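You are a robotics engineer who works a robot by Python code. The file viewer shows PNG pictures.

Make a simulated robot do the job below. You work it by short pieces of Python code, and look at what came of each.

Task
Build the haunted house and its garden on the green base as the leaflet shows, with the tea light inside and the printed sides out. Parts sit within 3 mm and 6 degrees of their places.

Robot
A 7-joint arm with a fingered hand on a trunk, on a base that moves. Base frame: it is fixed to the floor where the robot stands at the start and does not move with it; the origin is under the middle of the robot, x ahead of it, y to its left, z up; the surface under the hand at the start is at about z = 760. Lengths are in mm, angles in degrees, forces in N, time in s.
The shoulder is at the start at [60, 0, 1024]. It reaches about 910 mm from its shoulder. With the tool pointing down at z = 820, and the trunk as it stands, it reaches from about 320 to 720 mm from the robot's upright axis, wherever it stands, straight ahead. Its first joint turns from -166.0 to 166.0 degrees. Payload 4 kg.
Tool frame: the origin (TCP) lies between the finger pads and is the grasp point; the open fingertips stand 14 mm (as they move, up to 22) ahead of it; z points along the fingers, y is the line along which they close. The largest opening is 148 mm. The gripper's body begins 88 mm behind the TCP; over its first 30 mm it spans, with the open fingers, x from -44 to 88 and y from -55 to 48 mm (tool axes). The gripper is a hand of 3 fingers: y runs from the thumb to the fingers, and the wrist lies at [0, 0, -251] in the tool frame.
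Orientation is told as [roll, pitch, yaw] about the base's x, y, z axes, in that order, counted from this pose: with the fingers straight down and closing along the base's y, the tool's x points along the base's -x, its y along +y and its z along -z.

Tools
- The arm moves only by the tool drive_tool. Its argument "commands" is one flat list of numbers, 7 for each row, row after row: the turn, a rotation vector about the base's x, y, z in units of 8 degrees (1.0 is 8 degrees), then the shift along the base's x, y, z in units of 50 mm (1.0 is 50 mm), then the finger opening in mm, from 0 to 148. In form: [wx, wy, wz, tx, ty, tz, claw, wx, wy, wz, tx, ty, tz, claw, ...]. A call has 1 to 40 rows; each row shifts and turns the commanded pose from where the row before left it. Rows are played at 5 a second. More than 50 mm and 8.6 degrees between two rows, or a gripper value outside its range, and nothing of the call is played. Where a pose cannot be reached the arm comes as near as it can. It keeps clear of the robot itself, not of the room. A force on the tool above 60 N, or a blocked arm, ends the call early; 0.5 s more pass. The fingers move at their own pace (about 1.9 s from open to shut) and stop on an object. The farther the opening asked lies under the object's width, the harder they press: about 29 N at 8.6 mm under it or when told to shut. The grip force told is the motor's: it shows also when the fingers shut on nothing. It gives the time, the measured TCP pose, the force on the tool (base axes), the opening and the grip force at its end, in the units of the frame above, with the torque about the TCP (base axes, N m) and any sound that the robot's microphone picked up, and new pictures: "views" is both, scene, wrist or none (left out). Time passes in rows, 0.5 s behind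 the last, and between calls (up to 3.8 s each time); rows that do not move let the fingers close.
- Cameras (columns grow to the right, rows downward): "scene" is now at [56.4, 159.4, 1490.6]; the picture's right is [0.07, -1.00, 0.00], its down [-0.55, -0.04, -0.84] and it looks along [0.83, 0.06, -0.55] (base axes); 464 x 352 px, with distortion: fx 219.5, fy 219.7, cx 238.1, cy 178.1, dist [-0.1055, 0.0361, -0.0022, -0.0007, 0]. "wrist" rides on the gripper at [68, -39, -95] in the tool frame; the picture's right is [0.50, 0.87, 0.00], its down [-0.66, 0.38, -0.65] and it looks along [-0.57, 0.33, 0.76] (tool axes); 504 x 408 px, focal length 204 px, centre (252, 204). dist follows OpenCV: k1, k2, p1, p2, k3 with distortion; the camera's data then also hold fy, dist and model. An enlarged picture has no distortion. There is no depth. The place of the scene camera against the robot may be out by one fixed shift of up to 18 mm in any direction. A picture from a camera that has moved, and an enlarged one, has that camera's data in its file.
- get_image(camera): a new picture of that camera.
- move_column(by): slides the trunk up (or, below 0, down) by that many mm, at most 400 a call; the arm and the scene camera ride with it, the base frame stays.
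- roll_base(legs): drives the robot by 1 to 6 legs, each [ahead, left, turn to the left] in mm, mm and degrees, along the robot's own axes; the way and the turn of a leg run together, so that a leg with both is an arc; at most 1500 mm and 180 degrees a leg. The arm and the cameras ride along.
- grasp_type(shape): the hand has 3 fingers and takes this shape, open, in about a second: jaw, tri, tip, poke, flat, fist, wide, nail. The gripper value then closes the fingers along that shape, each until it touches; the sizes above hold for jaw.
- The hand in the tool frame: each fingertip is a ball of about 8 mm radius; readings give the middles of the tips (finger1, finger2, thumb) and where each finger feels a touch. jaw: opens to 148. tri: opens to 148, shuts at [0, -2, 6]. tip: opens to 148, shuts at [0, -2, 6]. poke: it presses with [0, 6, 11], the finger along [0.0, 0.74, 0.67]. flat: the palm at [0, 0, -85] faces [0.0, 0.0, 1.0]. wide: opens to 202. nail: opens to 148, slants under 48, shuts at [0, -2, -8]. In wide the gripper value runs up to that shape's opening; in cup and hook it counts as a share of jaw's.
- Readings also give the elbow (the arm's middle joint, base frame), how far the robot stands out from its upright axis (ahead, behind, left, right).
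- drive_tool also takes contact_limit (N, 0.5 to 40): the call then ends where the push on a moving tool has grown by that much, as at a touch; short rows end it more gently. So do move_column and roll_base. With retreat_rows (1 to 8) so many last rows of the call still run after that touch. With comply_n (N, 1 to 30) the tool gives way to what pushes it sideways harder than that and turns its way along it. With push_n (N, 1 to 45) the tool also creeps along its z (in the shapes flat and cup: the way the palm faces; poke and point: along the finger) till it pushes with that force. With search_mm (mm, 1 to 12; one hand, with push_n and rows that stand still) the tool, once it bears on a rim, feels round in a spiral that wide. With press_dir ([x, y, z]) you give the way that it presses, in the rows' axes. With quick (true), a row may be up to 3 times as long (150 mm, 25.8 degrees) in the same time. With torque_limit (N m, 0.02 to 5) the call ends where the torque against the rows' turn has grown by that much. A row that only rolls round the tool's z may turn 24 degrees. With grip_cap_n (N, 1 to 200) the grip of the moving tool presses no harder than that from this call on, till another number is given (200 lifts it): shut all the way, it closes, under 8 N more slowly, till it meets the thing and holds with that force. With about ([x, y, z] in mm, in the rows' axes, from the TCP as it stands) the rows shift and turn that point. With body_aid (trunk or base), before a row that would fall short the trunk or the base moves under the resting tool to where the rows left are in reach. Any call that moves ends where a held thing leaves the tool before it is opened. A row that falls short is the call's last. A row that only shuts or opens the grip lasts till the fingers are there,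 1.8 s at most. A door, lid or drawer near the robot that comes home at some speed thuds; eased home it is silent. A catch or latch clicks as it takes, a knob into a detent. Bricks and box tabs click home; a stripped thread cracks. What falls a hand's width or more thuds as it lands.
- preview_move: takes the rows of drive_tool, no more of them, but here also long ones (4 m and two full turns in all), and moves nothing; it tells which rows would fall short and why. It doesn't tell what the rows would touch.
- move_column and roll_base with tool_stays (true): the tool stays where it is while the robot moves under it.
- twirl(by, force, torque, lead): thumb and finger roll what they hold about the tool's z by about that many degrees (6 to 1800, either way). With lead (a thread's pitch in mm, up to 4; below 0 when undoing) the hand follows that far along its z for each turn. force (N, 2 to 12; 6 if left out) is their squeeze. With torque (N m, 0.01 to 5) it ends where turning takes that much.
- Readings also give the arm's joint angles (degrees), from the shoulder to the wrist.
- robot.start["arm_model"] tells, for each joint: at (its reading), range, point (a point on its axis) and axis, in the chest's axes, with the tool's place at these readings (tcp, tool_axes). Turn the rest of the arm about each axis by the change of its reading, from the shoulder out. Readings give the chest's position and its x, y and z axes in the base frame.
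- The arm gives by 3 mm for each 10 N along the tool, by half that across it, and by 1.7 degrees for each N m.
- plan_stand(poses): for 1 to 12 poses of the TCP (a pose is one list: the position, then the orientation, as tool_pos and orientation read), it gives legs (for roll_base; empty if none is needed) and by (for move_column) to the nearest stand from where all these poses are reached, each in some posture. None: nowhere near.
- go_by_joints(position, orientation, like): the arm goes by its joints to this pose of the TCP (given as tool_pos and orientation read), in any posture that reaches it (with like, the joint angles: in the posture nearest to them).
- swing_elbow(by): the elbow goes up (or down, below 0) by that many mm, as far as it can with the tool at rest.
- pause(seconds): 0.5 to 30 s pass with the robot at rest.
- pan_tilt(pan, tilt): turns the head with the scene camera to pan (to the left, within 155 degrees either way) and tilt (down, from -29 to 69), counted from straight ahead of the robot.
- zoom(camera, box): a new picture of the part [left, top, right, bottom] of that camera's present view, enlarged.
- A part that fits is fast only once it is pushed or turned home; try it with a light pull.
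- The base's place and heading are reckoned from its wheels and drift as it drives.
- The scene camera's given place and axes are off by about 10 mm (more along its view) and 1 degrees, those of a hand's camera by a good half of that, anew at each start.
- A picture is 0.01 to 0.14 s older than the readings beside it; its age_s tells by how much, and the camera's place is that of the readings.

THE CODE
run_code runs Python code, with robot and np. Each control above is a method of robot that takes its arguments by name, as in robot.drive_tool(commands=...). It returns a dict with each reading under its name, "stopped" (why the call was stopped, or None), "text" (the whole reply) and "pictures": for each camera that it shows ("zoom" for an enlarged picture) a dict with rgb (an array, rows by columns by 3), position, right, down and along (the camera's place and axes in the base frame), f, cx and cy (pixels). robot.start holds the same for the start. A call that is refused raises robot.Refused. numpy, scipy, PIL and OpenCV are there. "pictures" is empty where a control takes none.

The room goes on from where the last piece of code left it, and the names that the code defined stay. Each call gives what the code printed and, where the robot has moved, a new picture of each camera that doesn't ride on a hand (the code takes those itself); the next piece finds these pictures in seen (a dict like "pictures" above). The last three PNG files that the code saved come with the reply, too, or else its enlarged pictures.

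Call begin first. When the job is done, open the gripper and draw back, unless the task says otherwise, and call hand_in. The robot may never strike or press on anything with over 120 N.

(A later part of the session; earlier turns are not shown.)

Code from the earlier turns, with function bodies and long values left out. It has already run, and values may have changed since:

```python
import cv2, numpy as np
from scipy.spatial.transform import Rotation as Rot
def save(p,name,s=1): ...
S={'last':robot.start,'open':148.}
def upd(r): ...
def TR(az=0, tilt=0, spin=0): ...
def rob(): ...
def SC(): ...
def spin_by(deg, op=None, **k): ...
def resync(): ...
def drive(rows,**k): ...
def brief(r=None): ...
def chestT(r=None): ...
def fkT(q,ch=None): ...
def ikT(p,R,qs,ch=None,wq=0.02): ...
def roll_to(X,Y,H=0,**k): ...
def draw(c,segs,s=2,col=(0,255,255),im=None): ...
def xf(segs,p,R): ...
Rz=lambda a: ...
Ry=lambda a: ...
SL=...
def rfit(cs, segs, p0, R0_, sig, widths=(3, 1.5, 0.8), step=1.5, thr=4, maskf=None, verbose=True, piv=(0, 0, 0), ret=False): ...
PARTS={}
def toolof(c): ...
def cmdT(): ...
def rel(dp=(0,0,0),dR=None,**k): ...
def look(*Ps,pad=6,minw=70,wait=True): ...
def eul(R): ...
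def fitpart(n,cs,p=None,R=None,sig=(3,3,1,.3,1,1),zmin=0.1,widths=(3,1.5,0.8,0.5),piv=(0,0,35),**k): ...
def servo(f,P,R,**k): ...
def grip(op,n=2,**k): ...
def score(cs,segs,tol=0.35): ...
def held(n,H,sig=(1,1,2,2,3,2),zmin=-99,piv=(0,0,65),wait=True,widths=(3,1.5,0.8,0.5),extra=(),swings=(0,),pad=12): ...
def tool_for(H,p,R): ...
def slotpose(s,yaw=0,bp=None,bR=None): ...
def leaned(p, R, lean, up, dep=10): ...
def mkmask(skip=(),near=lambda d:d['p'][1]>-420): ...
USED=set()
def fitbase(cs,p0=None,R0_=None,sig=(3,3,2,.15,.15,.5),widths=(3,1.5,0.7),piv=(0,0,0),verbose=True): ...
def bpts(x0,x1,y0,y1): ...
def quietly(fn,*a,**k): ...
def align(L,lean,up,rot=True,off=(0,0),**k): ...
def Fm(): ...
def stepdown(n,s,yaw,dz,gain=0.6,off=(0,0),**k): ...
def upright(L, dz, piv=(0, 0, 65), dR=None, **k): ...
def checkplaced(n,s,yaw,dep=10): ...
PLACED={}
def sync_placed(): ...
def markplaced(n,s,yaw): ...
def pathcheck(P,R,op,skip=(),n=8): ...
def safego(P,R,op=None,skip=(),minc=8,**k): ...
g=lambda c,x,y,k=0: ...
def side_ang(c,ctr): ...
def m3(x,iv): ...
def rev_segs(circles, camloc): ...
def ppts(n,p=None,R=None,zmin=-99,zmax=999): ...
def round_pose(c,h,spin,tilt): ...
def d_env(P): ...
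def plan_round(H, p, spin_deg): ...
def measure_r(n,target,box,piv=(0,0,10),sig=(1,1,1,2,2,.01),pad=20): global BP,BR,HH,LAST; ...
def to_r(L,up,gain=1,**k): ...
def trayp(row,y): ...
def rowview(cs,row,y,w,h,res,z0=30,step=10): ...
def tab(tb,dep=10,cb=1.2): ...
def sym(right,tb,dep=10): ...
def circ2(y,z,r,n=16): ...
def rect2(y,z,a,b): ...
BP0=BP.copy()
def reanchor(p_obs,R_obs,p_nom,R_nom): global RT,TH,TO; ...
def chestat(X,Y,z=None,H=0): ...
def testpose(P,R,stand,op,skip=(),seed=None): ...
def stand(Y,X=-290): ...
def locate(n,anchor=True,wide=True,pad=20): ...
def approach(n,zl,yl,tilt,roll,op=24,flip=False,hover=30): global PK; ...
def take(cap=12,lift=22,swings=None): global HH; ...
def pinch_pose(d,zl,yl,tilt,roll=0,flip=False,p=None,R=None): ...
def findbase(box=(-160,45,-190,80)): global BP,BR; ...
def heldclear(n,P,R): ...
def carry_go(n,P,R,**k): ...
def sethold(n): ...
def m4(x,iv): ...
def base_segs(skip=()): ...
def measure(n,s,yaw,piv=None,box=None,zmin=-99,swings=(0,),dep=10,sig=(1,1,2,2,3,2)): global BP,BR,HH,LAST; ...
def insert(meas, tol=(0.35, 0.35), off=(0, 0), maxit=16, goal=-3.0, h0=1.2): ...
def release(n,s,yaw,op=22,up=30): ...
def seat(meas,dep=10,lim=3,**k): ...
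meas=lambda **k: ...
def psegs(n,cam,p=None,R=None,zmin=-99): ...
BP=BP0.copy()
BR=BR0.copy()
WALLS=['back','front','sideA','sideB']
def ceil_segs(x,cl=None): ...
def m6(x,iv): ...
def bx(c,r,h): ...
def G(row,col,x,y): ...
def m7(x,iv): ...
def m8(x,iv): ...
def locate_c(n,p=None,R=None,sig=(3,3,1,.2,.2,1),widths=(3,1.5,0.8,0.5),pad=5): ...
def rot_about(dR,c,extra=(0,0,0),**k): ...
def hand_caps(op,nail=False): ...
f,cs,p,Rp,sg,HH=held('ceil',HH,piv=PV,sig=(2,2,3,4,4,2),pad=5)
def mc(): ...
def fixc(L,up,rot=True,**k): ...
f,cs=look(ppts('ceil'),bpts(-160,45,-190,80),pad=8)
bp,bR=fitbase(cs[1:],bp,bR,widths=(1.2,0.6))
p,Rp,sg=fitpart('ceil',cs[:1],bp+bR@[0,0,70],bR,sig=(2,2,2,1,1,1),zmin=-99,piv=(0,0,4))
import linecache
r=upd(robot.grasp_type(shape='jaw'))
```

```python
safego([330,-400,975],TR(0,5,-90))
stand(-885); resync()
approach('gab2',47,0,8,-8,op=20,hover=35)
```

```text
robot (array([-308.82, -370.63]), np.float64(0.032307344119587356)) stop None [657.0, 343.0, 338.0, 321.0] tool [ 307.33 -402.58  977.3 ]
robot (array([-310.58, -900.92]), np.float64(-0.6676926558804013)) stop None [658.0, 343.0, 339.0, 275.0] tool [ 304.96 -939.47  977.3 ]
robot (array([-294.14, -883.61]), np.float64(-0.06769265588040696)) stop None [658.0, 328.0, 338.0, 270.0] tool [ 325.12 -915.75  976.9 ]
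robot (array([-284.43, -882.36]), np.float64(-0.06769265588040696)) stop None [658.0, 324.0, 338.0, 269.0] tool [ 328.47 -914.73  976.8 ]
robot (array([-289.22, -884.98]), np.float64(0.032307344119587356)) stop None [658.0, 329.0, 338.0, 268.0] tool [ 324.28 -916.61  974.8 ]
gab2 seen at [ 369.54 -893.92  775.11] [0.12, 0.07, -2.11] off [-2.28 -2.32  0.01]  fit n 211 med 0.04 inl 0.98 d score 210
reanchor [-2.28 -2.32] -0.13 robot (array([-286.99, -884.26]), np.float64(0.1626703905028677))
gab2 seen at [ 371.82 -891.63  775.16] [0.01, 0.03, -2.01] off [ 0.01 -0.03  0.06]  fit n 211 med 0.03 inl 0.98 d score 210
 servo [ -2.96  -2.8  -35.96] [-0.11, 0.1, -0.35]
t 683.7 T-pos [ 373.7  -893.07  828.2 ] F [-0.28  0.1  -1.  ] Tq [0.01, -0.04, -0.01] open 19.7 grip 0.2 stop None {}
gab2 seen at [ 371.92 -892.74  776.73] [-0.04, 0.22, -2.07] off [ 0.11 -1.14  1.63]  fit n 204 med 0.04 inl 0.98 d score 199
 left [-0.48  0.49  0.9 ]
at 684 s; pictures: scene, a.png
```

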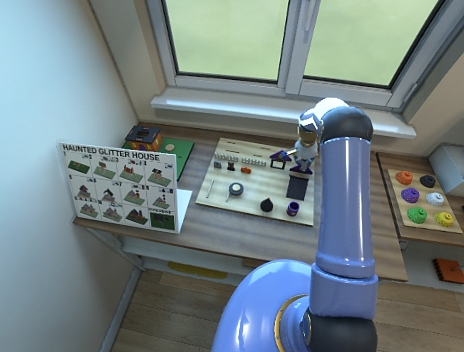

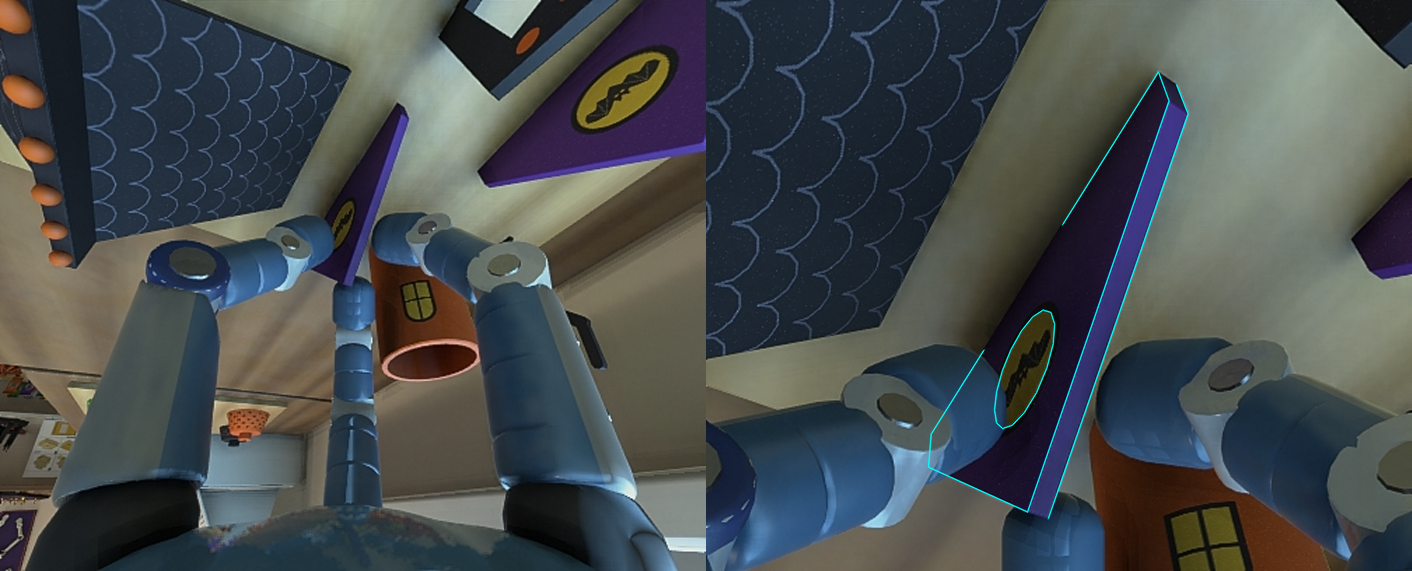

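```python
take()
```

```text
t 685.2 T-pos [ 373.73 -892.98  828.2 ] F [ 0.32 -0.01 -0.5 ] Tq [0.01, -0.03, 0.03] open 13.7 grip 0.0 stop None {}
t 686.5 T-pos [ 373.42 -892.97  828.1 ] F [-0.51 -0.24  0.3 ] Tq [-0.01, 0.07, -0.02] open 2.0 grip 11.3 stop None {'touch': [[3.4, 3.3, 5.1], [-3.1, 2.2, 4.1], [-0.1, -4.0, 7.3]]}
[[6.2, 6.8, 4.5], [-5.4, 6.8, 5.1], [0.3, -9.2, 5.9]]
t 688.5 T-pos [ 372.63 -892.79  849.5 ] F [ 0.3  -0.64  0.1 ] Tq [-0.0, 0.02, -0.03] open 1.7 grip 12.2 stop None {'touch': [None, None, [0.1, -3.9, 6.0]]}
[[4.2, 5.7, 5.2], [-4.5, 4.9, 5.6], [0.3, -9.2, 5.9]]
fit n 190 med 0.06 inl 0.96 d [0.62, 0.01, -1.66, -0.62, 0.02, -0.3] sd [0.23, 0.38, 0.44, 0.45, 0.12, 0.17] scores [177, 187, 66, 186, 84]
gab2 at [ 380.2  -891.68  796.07] [0.07, -7.76, -1.79] in-hand pivot [1.03, -1.98, 9.01] turned [-0.25, -7.86, 0.27]
at 689 s; pictures: scene, a.png
```

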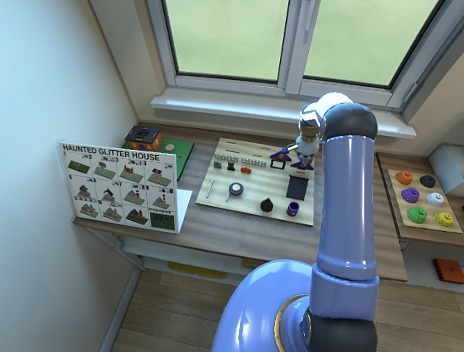

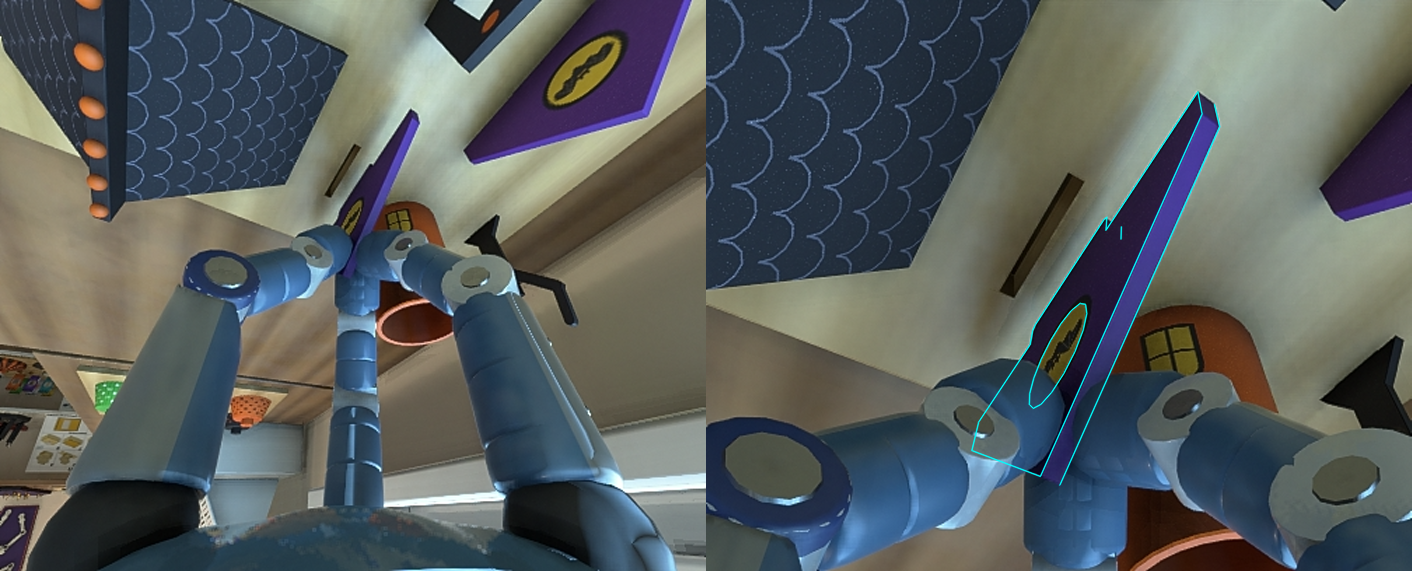

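```python
n='gab2'; PIV=(0,0,47)
rel([-10,0,80],step=15,quiet=True)
carry_go(n,[330,-880,990],TR(0,0,-90))
stand(-372,-289); resync()
f,cs,p,Rp,sg,HH=held(n,HH,piv=PIV,swings=(0,-2,2),pad=20)
carry_go(n,[330,-230,985],TR(0,0,-90)); sethold(n)
save(findbase(),'b')
r=drive([[0,0,1,0,0,0,0]]*22); brief(); print(r['joint angles'])
f,cs,p,Rp,sg,HH=held(n,HH,piv=PIV,swings=(0,-2,2),pad=20)
save(np.hstack([draw(f,[],1.4),draw(cs[0],sg,1.4)]),'a')
```

```text
robot (array([-312.39, -890.04]), np.float64(-0.23732960949712378)) stop None [669.0, 344.0, 338.0, 267.0] tool [ 307.71 -883.5   989.8 ]
robot (array([-310.1 , -361.44]), np.float64(0.1626703905028677)) stop None [669.0, 344.0, 338.0, 323.0] tool [ 308.48 -358.49  989.6 ]
robot (array([-293.  , -369.13]), np.float64(-0.23732960949712378)) stop None [669.0, 328.0, 338.0, 324.0] tool [ 328.81 -369.59  988.8 ]
fit n 194 med 0.03 inl 0.87 d [-0.04, 0.02, 0.08, -0.03, -0.04, 0.07] sd [0.18, 0.34, 0.53, 0.46, 0.11, 0.13] scores [167, 168, 166]
gab2 at [ 327.27 -361.5   934.72] [7.76, -0.97, -1.07] in-hand pivot [0.9, -1.87, 9.34] turned [-0.07, -1.34, -0.2]
base [ 401.04 -162.75  780.51] [0.16, 0.13, -0.17] score 590 241
reanchor [5.39 3.76] -0.12 robot (array([-298.11, -374.16]), np.float64(-0.11900294425210234))
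t 705.6 T-pos [ 323.29 -233.2   986.7 ] F [0.14 0.38 0.5 ] Tq [-0.02, 0.02, 0.0] open 1.7 grip 11.7 stop None {'touch': [None, None, [-0.3, -3.8, 5.9]]}
[5.6, 49.9, 38.3, 65.6, -29.6, 74.0, -145.5]
fit n 192 med 0.04 inl 0.96 d [-0.11, 0.17, -0.34, -0.27, 0.01, 0.09] sd [0.17, 0.36, 0.57, 0.5, 0.09, 0.14] scores [186, 186, 185]
gab2 at [ 323.28 -241.29  929.59] [7.85, -1.81, 174.81] in-hand pivot [0.99, -1.75, 9.68] turned [0.38, 0.54, -0.14]
at 706 s; pictures: scene, b.png, a.png
```

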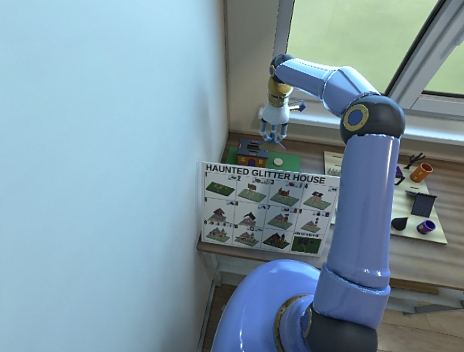

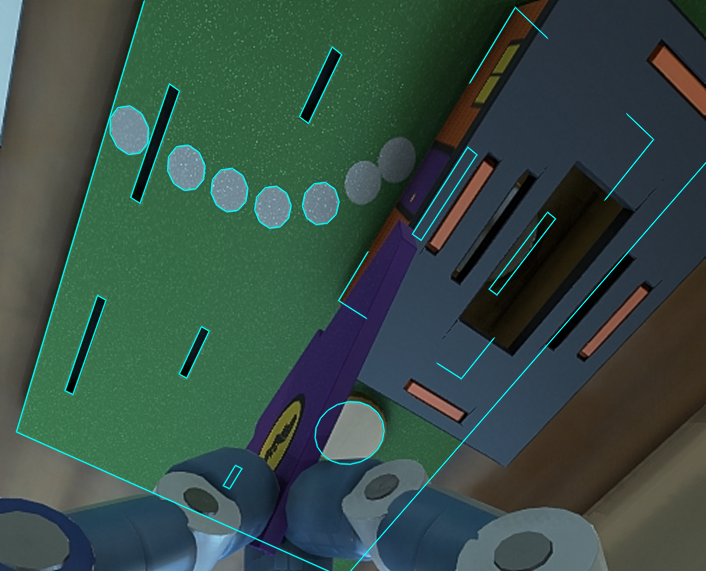

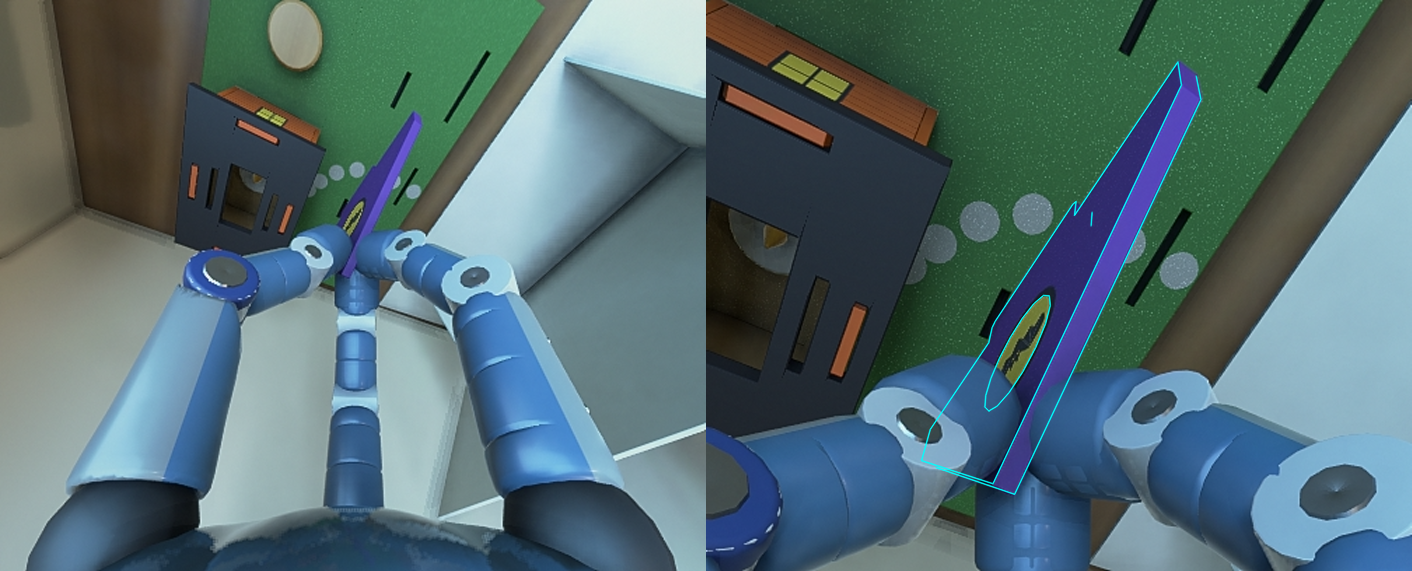

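```python
USED.update(['gabB','gabF'])
roll_to(-288,-371); resync()
def fitceil(cs,p0,R0_,skip,widths=(3,1.5,0.8,0.5),piv=(0,0,8),sig=(3,3,2,.3,.3,.6)):
    sg=psegs('ceil',cs[0],p0,R0_); sg=np.array([g for g in sg])
    mk=mkmask(skip=['ceil']+list(WALLS)+list(skip))
    p,R=rfit(cs,sg,p0,R0_,sig,widths=widths,maskf=mk,piv=piv); return p,R,xf(sg,p,R)
def measure_g(n,s,yaw,dep=7.5,zmin=-99,sig=(1,1,1,1.5,3,2),swings=(0,)):
    global HH,BP,BR,LAST
    sx=SL[s][0]; piv=(0,PK['yl'],PK['zl'])
    (f,cs,p,Rp,sg,HH),txt=quietly(held,n,HH,piv=piv,extra=[ppts('ceil'),bpts(sx-10,sx+10,-28,28)+[0,0,78]],zmin=zmin,swings=swings,sig=sig)
    PARTS[n].update(p=p,R=Rp); d=PARTS['ceil']
    (cp,cR,csg),t2=quietly(fitceil,cs[1:2],d['p'],d['R'],[],piv=(sx,0,8))
    ps=cp+cR@[sx,0,8]; Rs=cR@Rz(yaw)
    e=(p+Rp@[0,0,-dep]-ps)@cR; ang=cR.T@Rot.from_matrix(Rp@Rs.T).as_rotvec(degrees=True)
    print('tab',e.round(2).tolist(),'ang',ang.round(1).tolist(),'|',txt.split('\n')[0][4:27],txt.split('in-hand pivot')[1].strip(),'|',t2[5:28],'F',Fm())
    BR=Rz(eul(cR)[2]); BP=cp-BR@[0,0,70]; sync_placed()
    LAST=dict(f=f,cs=cs,p=p,R=Rp,sg=sg,csg=csg,bp=BP,bR=BR,ps=ps,Rs=Rs,e=e,ang=ang,n=n,dep=dep); return LAST
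def showG():
    L=LAST; save(np.hstack([draw(L['cs'][1],np.vstack([L['sg'],L['csg']]),1.5),draw(L['cs'][2],[],1.5)]),'a')
ps,Rs=slotpose('gabB',180); ps=ps+[0,0,78]
for lean in (0,2,4):
    P,R=tool_for(HH,*leaned(ps,Rs,lean,2,7.5)); q,e=ikT(P,R,[-15,70,3,30,2,75,-164]); J=fkT(q)[2]; print(lean,P,q.round(0),round(e,1),np.linalg.norm(J[5]-J[1]))
P,R=tool_for(HH,*leaned(ps+[-12,0,0],Rs,3,25,7.5))
carry_go(n,P,R,step=15,astep=3); sethold(n); print(S['last']['joint angles'],chestT()[0])
f,cs=look(ppts('ceil'),pad=15); cp,cR,csg=fitceil(cs,PARTS['ceil']['p'],PARTS['ceil']['R'],[],widths=(6,3,1.5,0.8)); print(cp,eul(cR))
save(draw(cs[0],csg,1.5),'a')
```

```text
robot (array([-286.33, -376.28]), np.float64(-0.019002944252108023)) stop None [676.0, 319.0, 338.0, 324.0] tool [ 331.82 -231.06  986.3 ]
0 [ 417.56 -166.85  924.31] [ -14.   78.    4.   13.    3.   86. -166.] 0.6 663.9962610000159
2 [ 415.32 -166.85  924.2 ] [ -14.   68.    4.   32.    3.   74. -166.] 0.0 654.3875119423324
4 [ 413.09 -166.85  924.01] [ -14.   64.    4.   41.    2.   68. -166.] 0.0 643.873814922831
[-2.5, 65.0, 39.2, 42.8, -30.9, 73.0, -153.7] [-287.6  -371.25 1101.9 ]
 fit n 551 med 0.11 inl 0.71 d [-1.03, 0.17, -0.04, 0.13, 0.34, -0.02] sd [0.03, 0.03, 0.1, 0.14, 0.16, 0.03]
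[ 394.57 -166.31  850.11] [0.13, 0.34, -0.06]
at 709 s; pictures: scene, a.png
```

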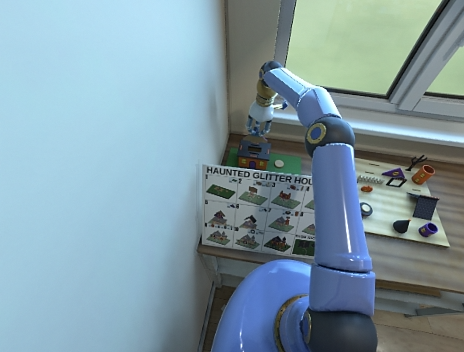

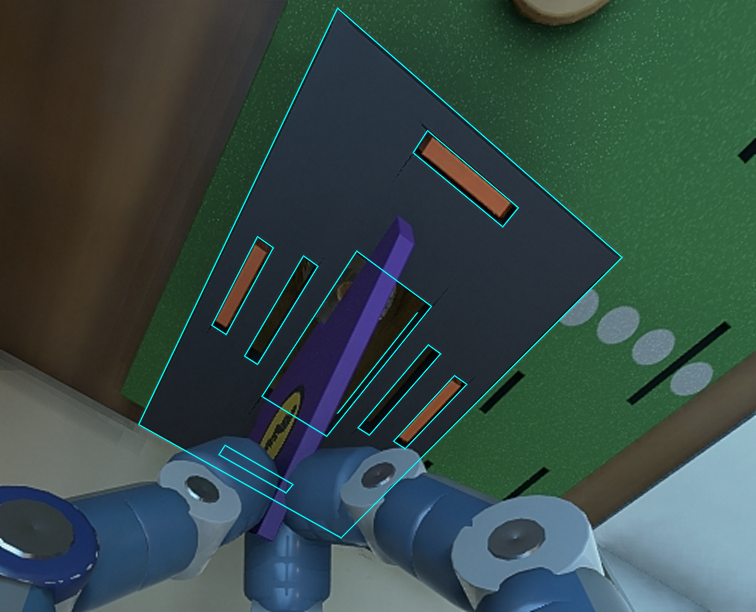

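```python
BR=Rz(eul(cR)[2]); BP=cp-BR@[0,0,70]; sync_placed()
meas=lambda **k:measure_g(n,'gabB',180,**k)
L=meas(); align(L,2.5,5,off=(-2,0),contact_limit=3)
L=meas(); align(L,2.5,3,contact_limit=3)
L=meas(); showG(); print(S['last']['joint angles'])
```

```text
tab [-10.38, 2.12, 24.89] ang [-0.4, -2.9, 0.0] | n 195 med 0.03 inl 0.97 [0.98, -1.71, 9.72] turned [-0.25, 0.13, 0.03] | n 563 med 0.09 inl 0.69 F [0.05 0.27 0.26]
tab [-0.98, -0.09, 5.85] ang [-0.1, -2.8, -0.0] | n 192 med 0.03 inl 0.95 [0.92, -1.66, 9.88] turned [-0.2, 0.07, 0.02] | n 413 med 0.09 inl 0.70 F [ 0.07 -0.04 -0.22]
tab [-0.27, 0.32, 2.97] ang [-0.3, -2.3, 0.0] | n 193 med 0.04 inl 0.95 [0.72, -1.58, 10.17] turned [-0.23, 0.01, 0.04] | n 408 med 0.09 inl 0.71 F [-0.27 -0.23 -0.54]
[-3.9, 69.6, 38.8, 36.3, -31.0, 74.3, -156.1]
at 713 s; pictures: scene, a.png
```

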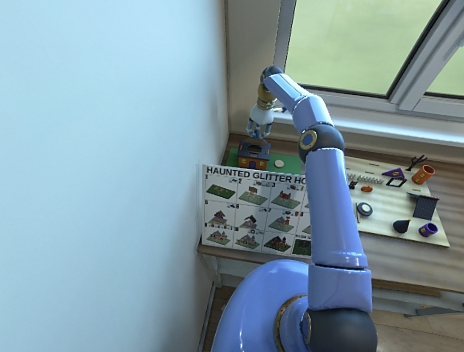

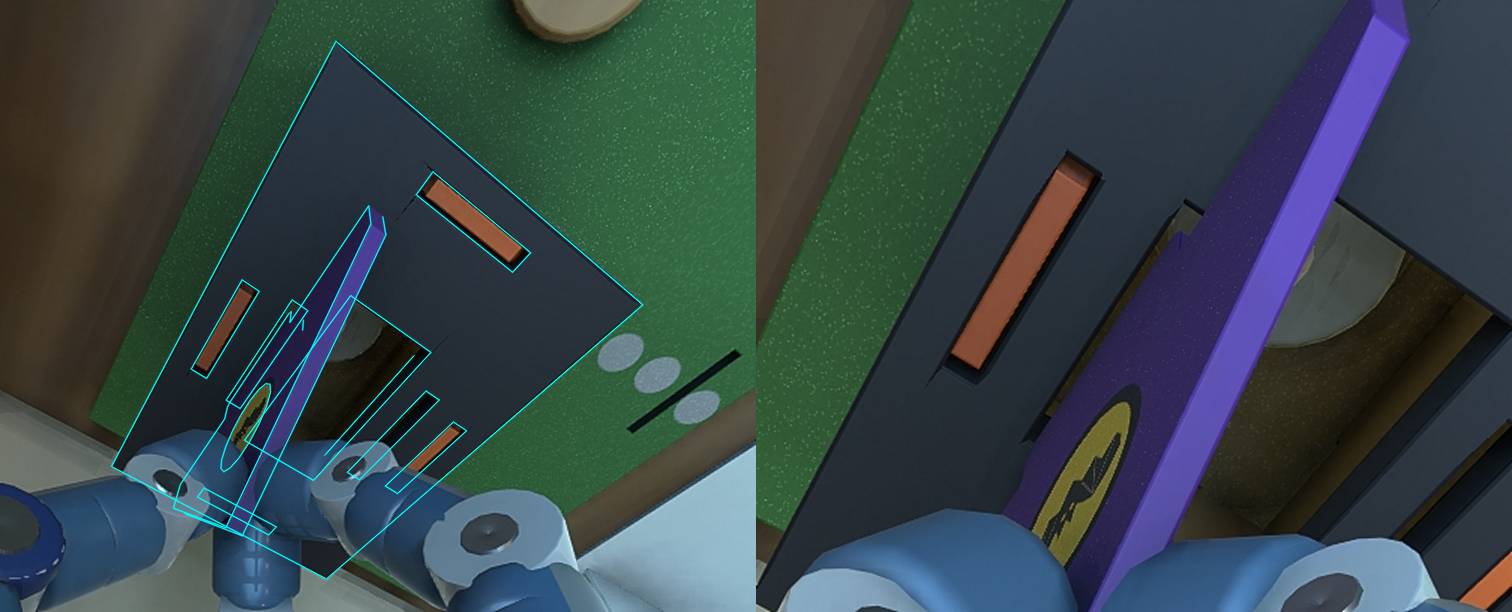

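```python
ok=insert(meas,tol=(0.45,0.5)); showG()
```

```text
tab [-0.01, 0.21, -0.63] ang [-1.1, -2.3, 0.1] | n 193 med 0.05 inl 0.94 [0.27, -1.31, 10.97] turned [-0.81, -0.23, 0.04] | n 377 med 0.07 inl 0.74 F [ 0.38  0.17 -0.27]
tab [0.4, 0.04, -2.35] ang [-2.2, -2.9, -0.0] | n 183 med 0.08 inl 0.87 [-0.41, -1.09, 11.67] turned [-1.07, -0.49, -0.1] | n 375 med 0.08 inl 0.75 F [ 0.08 -0.3  -0.31]
tab [0.1, -0.22, -4.48] ang [-2.7, -3.3, -0.1] | n 174 med 0.07 inl 0.84 [-0.55, -1.04, 12.07] turned [-0.52, -0.38, -0.09] | n 366 med 0.07 inl 0.75 F [-0.25  0.24  0.29]
IN
at 716 s; pictures: scene, a.png
```

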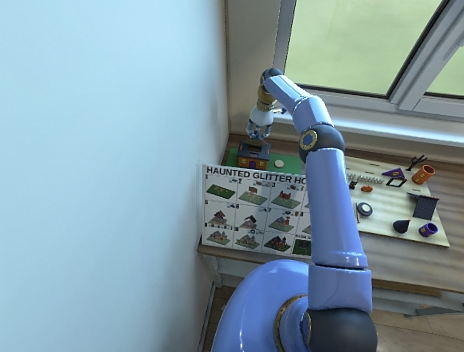

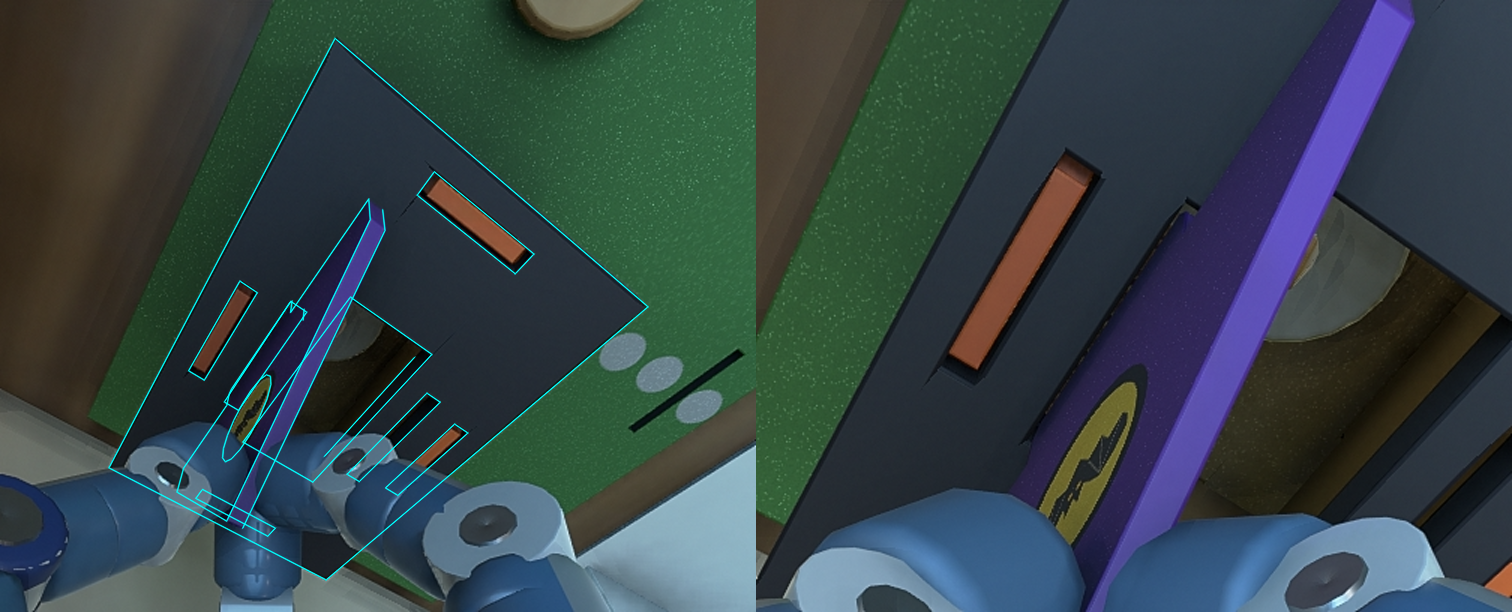

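```python
r=rel([1.3,0,-2],Ry(0.8),step=1,astep=1,contact_limit=3); print(r['joint angles'])
r=rel([0,0,-5],step=0.75,contact_limit=3)
L=meas(zmin=0.5,sig=(1,1,2,3,3,1)); showG()
```

```text
t 717.3 T-pos [ 415.61 -168.15  916.9 ] F [ 0.4   0.81 -0.7 ] Tq [0.0, 0.0, 0.01] open 2.2 grip 11.5 stop None {'touch': [None, None, [0.3, -4.1, 6.2]]}
[-4.3, 71.3, 38.9, 34.0, -30.7, 75.0, -157.0]
t 719.5 T-pos [ 414.8  -167.75  913.6 ] F [ 0.09 -0.03  1.3 ] Tq [0.03, -0.0, 0.01] open 2.1 grip 12.2 stop stopped in row 7: the force on the tool changed by as much as was asked; the commanded pose now lies on the row's line, as far along as the tool got {'touch': [None, None, [0.0, -3.7, 5.8]]}
tab [-0.67, 1.27, -9.77] ang [-1.2, -1.2, 0.1] | n 107 med 0.02 inl 1.00 [-0.77, -1.0, 11.82] turned [1.19, 1.22, 0.25] | n 374 med 0.10 inl 0.73 F [ 0.31 -0.13  0.95]
at 720 s; pictures: scene, a.png
```

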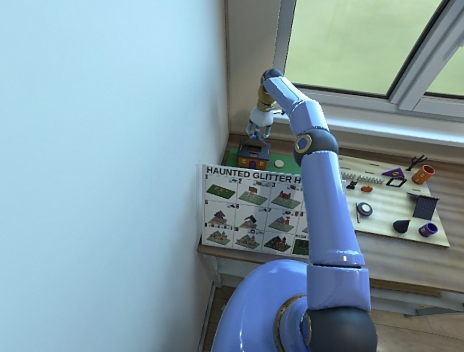

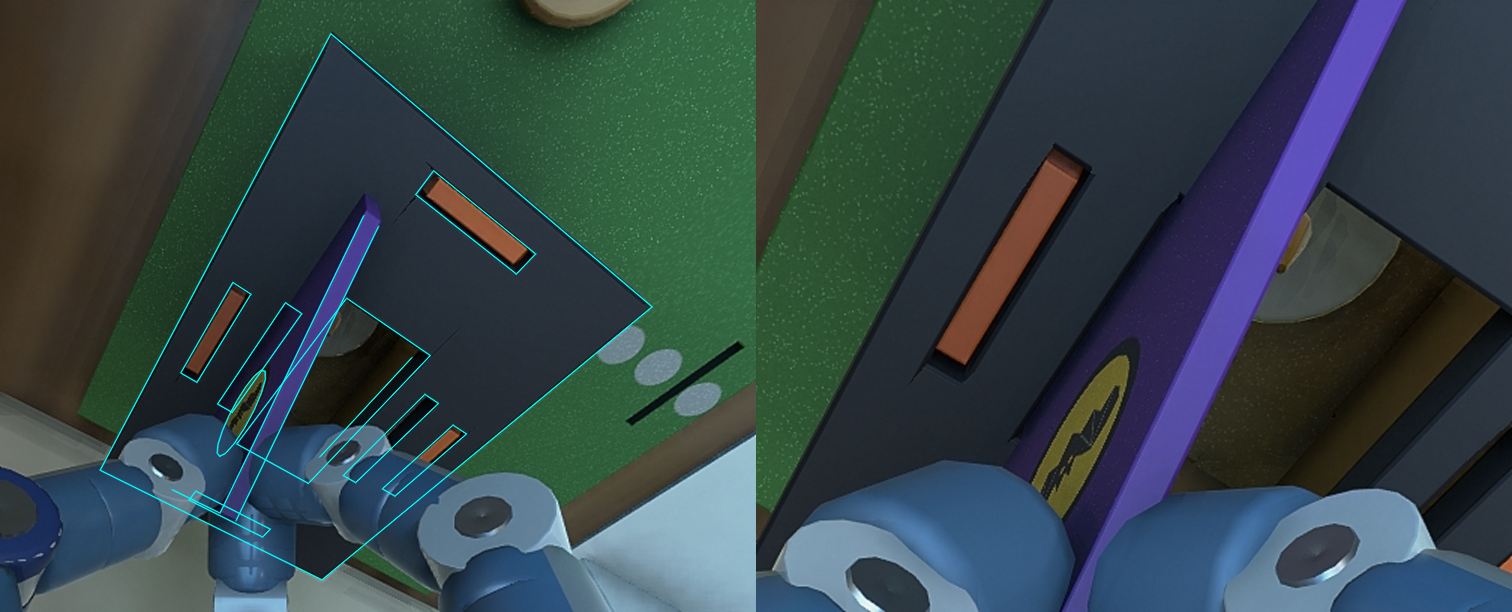

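```python
def check_g(n,s,yaw):
    sx=SL[s][0]; PLACED[n]=(np.array([sx,0,78.]),Rz(yaw)); sync_placed()
    f,cs=look(ppts(n,zmin=0),ppts('ceil'),pad=12); d=PARTS['ceil']
    cp,cR,csg=fitceil(cs[1:],d['p'],d['R'],[],piv=(sx,0,8))
    ps=cp+cR@[sx,0,8]; Rs=cR@Rz(yaw)
    p,Rp,sg=fitpart(n,cs[:1],ps,Rs,sig=(1,1,.5,.5,3,1),zmin=0,piv=(0,0,0))
    print('placed',n,((p-ps)@cR).round(2).tolist(),(cR.T@Rot.from_matrix(Rp@Rs.T).as_rotvec(degrees=True)).round(2).tolist())
    save(np.hstack([draw(cs[0],sg,1.4),draw(cs[1],[],1.4)]),'a'); return f,cs
rel([0.3,0,0.5],quiet=True); grip(20,3)
rel([-3,0,30],step=6,contact_limit=4)
f,cs=check_g('gab2','gabB',180)
```

```text
t 721.9 T-pos [ 414.48 -168.06  913.4 ] F [0.18 0.79 0.4 ] Tq [-0.02, -0.02, 0.05] open 21.3 grip 0.0 stop None {}
t 723.5 T-pos [ 412.03 -169.83  943.7 ] F [1.02 0.48 0.7 ] Tq [-0.01, 0.0, -0.02] open 21.4 grip 0.0 stop None {}
 fit n 497 med 0.10 inl 0.75 d [-1.54, -0.03, 0.74, -0.11, -0.08, -0.03] sd [0.03, 0.05, 0.17, 0.07, 0.15, 0.04]
 fit n 234 med 0.04 inl 0.95 d [0.15, 0.1, -0.08, -0.03, -0.19, -0.2] sd [0.07, 0.18, 0.3, 0.29, 0.09, 0.08]
placed gab2 [-0.24, 0.53, -0.14] [-0.17, -0.0, 0.32]
at 724 s; pictures: scene, a.png
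```

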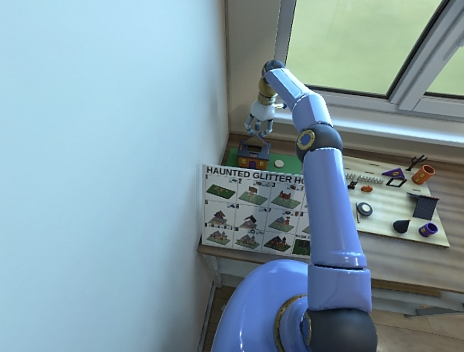

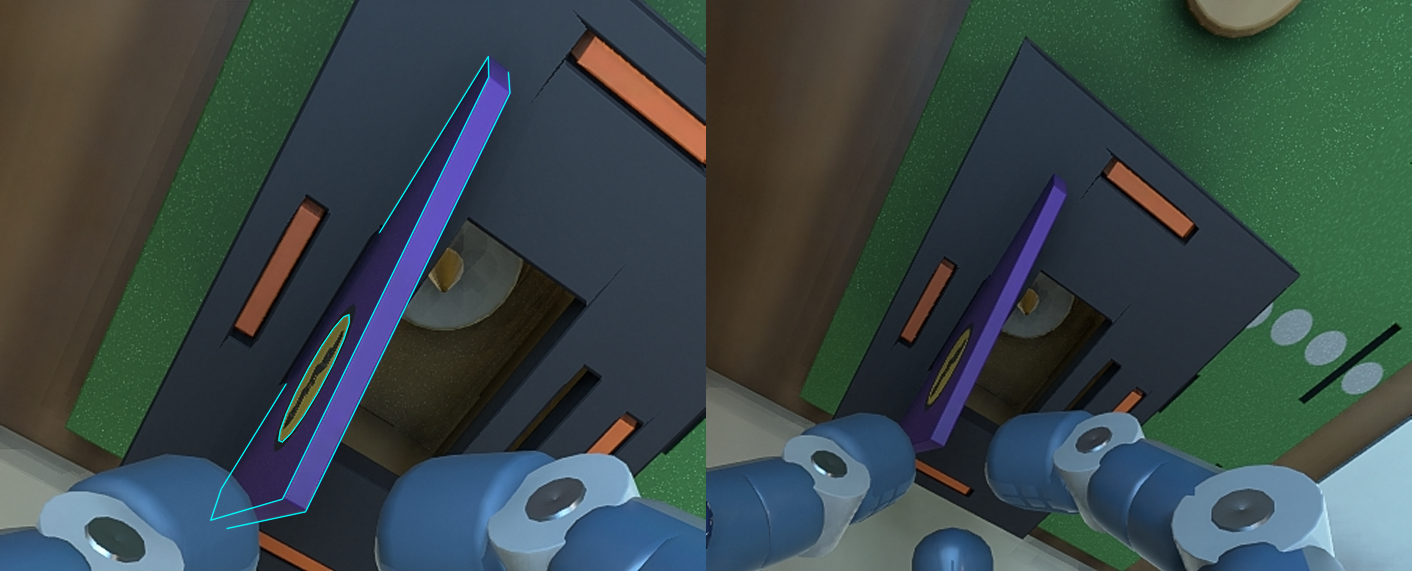

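```python
safego([390,-180,975],cmdT()[1],step=15,minc=5); safego([330,-260,985],TR(0,0,88),step=25)
r=spin_by(-178); print(r['joint angles'])
safego([330,-400,975],TR(0,5,-90),op=18); print(S['last']['joint angles'])
stand(-795,-289); resync()
approach('gab1',46,0,2.5,4,op=18,hover=40)
```

```text
[-10.4, 42.2, 0.8, 70.5, 0.0, 66.7, 11.4]
[3.4, 37.8, -0.1, 80.4, 0.7, 57.1, -3.6]
robot (array([-315.55, -370.64]), np.float64(0.18099705574789482)) stop None [657.0, 340.0, 338.0, 324.0] tool [ 304.4 -402.1  974.8]
robot (array([-307.61, -798.69]), np.float64(-0.11900294425210234)) stop None [658.0, 340.0, 338.0, 316.0] tool [ 305.82 -833.22  974.3 ]
robot (array([-290.88, -797.7 ]), np.float64(-0.019002944252108023)) stop None [657.0, 339.0, 338.0, 315.0] tool [ 324.56 -827.22  974.2 ]
gab1 seen at [ 426.47 -798.5   774.71] [-0.01, 0.01, -2.04] off [-3.7   0.03 -0.39]  fit n 80 med 0.03 inl 0.74 d  score 64
reanchor [-3.7   0.03] -0.06 robot (array([-286.97, -798.49]), np.float64(0.04415602277252617))
gab1 seen at [ 430.79 -800.56  774.07] [-0.07, -0.31, -1.73] off [ 0.63 -2.03 -1.03]  fit n 75 med 0.02 inl 0.81 d  score 66
 servo [ -3.68  -3.22 -40.49] [-0.23, 0.05, 0.13]
t 740.8 T-pos [ 433.76 -802.33  827.3 ] F [ 0.23  0.34 -0.6 ] Tq [0.0, 0.04, -0.01] open 18.2 grip 0.0 stop None {}
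gab1 seen at [ 430.12 -798.94  775.93] [0.27, -0.39, -1.24] off [-0.04 -0.42  0.83]  fit n 155 med 0.09 inl 0.85 d score 135
 left [-0.59  2.19  1.08]
 servo [-0.59  2.19  1.08] [0.29, 0.07, 0.62]
gab1 seen at [ 429.46 -800.14  774.78] [0.08, 0.07, -1.99] off [-0.7  -1.61 -0.32]  fit n 147 med 0.08 inl 0.91 d score 136
 left [-0.53 -1.28 -0.8 ]
 servo [-0.53 -1.28 -0.8 ] [-0.22, -0.08, -0.63]
gab1 seen at [ 428.98 -799.79  776.56] [-0.53, 0.52, -2.83] off [-1.18 -1.26  1.46]  fit n 148 med 0.03 inl 0.94 d score 140
 left [-0.95 -0.71  2.37]
at 743 s; pictures: scene, a.png
```

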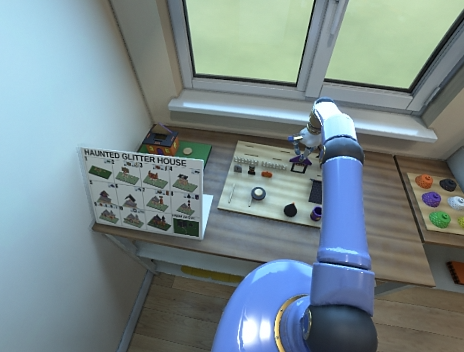

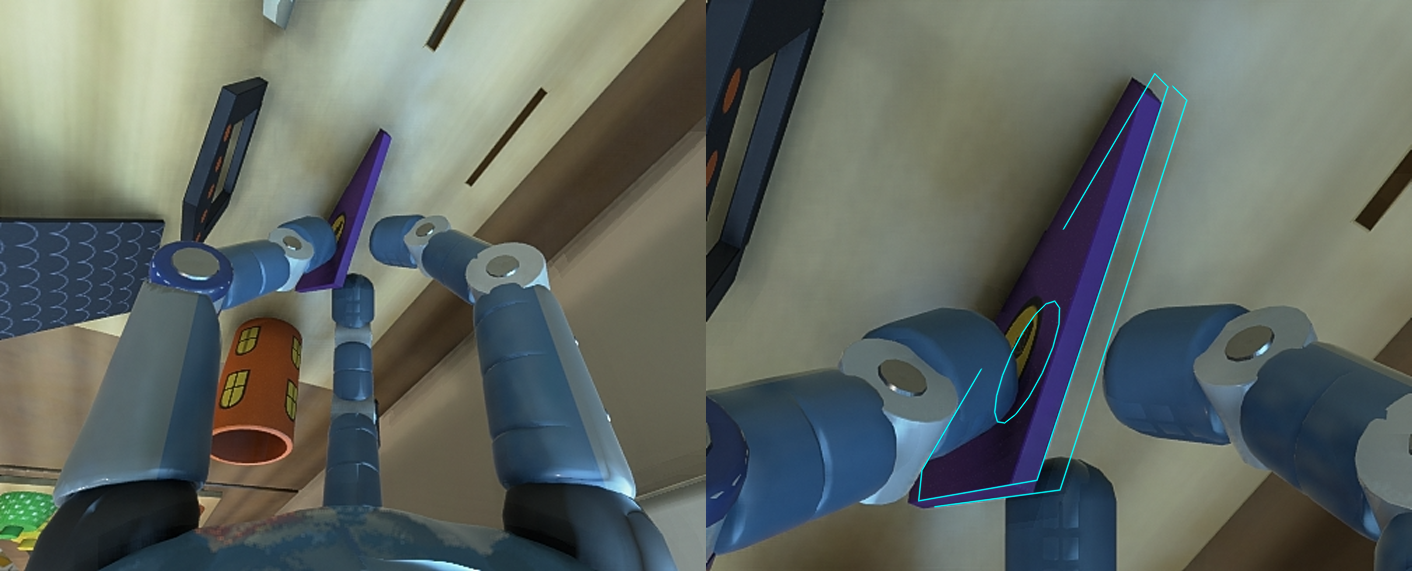

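```python
def locate(n,anchor=True,wide=True,pad=20):
    d=PARTS[n]
    f,cs=look(ppts(n,zmin=0),pad=pad)
    best_=None
    for off in ([(0,0),(-2,0),(2,0)] if not wide else [(0,0),(3,0),(-3,0),(6,0),(-6,0),(-9,0),(9,0),(0,5),(0,-5),(-4,5),(-4,-5),(4,5),(4,-5)]):
        try: (p,Rp,sg),txt=quietly(fitpart,n,cs,d['p']+[off[0],off[1],0],d['R'],sig=(3,3,1,.2,1,1),zmin=0,widths=(2.5,1.5,0.8,0.5))
        except ValueError: continue
        sc=score(cs,sg)
        if best_ is None or sc>best_[0]: best_=(sc,p,Rp,sg,txt)
    sc,p,Rp,sg,txt=best_; print(n,'seen at',p,eul(Rp),'off',p-d['p'],txt[:30],'score',sc)
    return f,cs,p,Rp,sg
def recentre():
    n=PK['n']; d=PARTS[n]
    f,cs,p,Rp,sg=locate(n); reanchor(p,d['R'],d['p'],d['R'])
    for i in range(3):
        f,cs,p,Rp,sg=locate(n,wide=False)
        P,R=pinch_pose(d,PK['zl'],PK['yl'],PK['tilt'],PK['roll'],PK['flip'],p=p,R=Rz(eul(Rp)[2])); e=P-toolof(f)[0]; print(' left',e)
        if np.abs(e[:2]).max()<0.7 and abs(e[2])<1.2 or i==2: break
        r=servo(f,P,R,step=3,contact_limit=3,quiet=True)
    PK.update(f=f,p=p,R=Rp); save(np.hstack([draw(f,[],1.4),draw(cs[0],sg,1.4)]),'a')
recentre()
```

```text
gab1 seen at [ 426.54 -802.16  775.76] [-0.02, -0.01, -1.89] off [-3.62 -3.63  0.66]  fit n 259 med 0.03 inl 0.95 d score 253
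reanchor [-3.62 -3.63] -0.0 robot (array([-283.35, -794.87]), np.float64(0.04415602277252617))
gab1 seen at [ 430.14 -798.54  775.79] [-0.03, -0.0, -1.92] off [-0.03 -0.01  0.69]  fit n 260 med 0.03 inl 0.95 d score 251
 left [-3.42 -3.06  1.61]
 servo [-3.42 -3.06  1.61] [-0.2, 0.02, -0.12]
gab1 seen at [ 430.68 -799.34  775.72] [0.03, 0.06, -1.93] off [ 0.52 -0.82  0.62]  fit n 262 med 0.04 inl 0.96 d score 257
 left [-0.3   1.04 -0.34]
 servo [-0.3   1.04 -0.34] [0.21, 0.07, -0.16]
gab1 seen at [ 430.51 -798.69  774.97] [-0.02, 0.08, -1.85] off [ 0.34 -0.16 -0.13]  fit n 263 med 0.04 inl 0.97 d score 257
 left [-0.27 -0.02 -0.11]
at 747 s; pictures: scene, a.png
```

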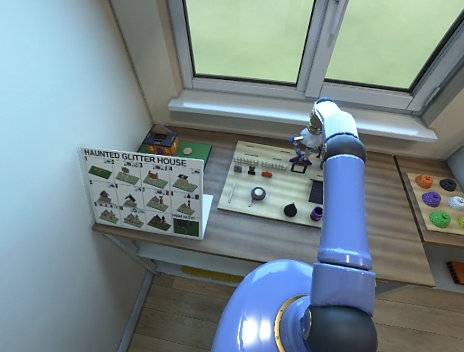

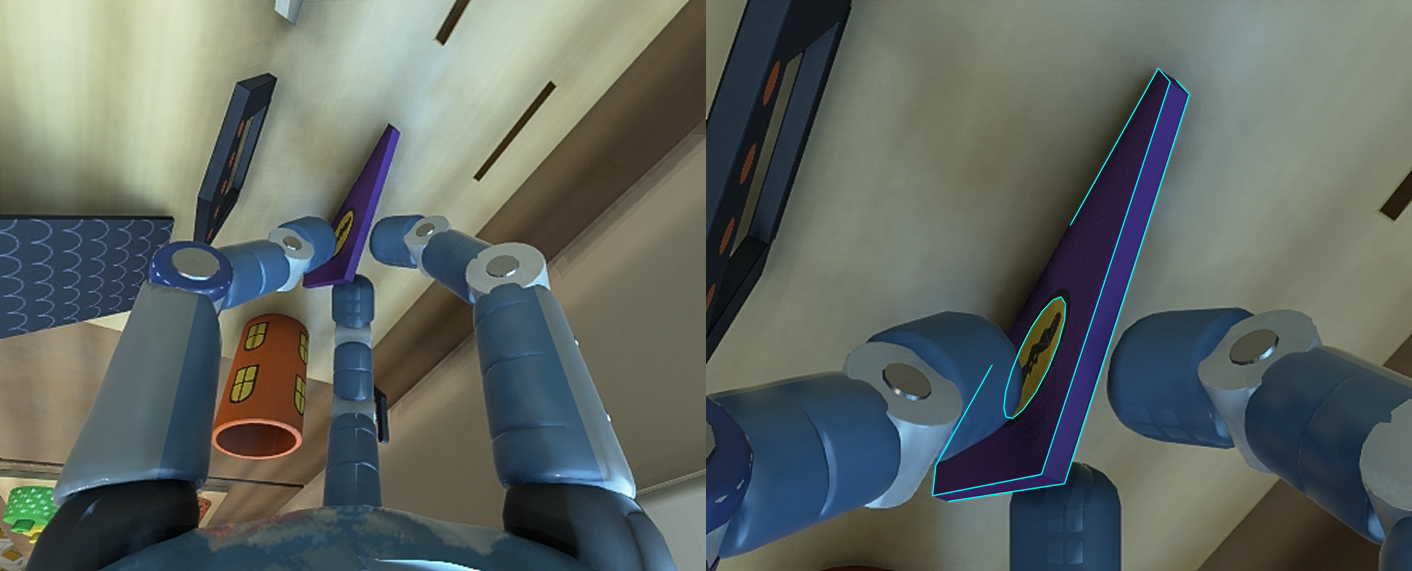

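```python
f,cs=look(ppts('tower'),pad=10,wait=False); TOWV=[cs[0]]; save(cs[0].im,'t',1.5)
take()
```

```text
t 747.6 T-pos [ 431.66 -799.52  829.  ] F [-1.14 -0.23 -0.7 ] Tq [0.02, 0.02, -0.01] open 15.0 grip 5.9 stop None {'touch': [[2.2, 1.1, 2.2], [-3.2, 0.8, 1.7], [-0.7, -5.9, 3.3]]}
t 748.5 T-pos [ 431.66 -799.52  829.  ] F [ 0.13  0.06 -0.4 ] Tq [0.02, 0.05, 0.0] open 12.4 grip 12.2 stop None {'touch': [[3.0, 0.8, 3.1], [-4.0, 0.5, 3.2], [-0.1, -5.9, 4.2]]}
[[6.3, 3.8, 2.5], [-6.2, 3.8, 3.3], [0.1, -10.6, 4.3]]
t 750.5 T-pos [ 432.59 -799.32  849.9 ] F [-1.1   0.18  0.3 ] Tq [-0.0, -0.01, -0.01] open 11.4 grip 12.2 stop None {'touch': [None, None, [-0.4, -5.4, 3.9]]}
[[6.3, 3.8, 2.5], [-6.2, 3.8, 3.3], [0.8, -11.8, 4.2]]
fit n 255 med 0.06 inl 0.94 d [-0.02, -0.11, -0.01, 0.08, 0.02, -0.03] sd [0.11, 0.14, 0.22, 0.16, 0.08, 0.12] scores [246, 245, 246, 246, 199]
gab1 at [ 433.37 -798.15  797.81] [-0.52, -5.56, -2.64] in-hand pivot [-0.11, -3.55, 6.36] turned [-0.71, -5.62, -0.67]
at 751 s; pictures: scene, t.png, a.png
```

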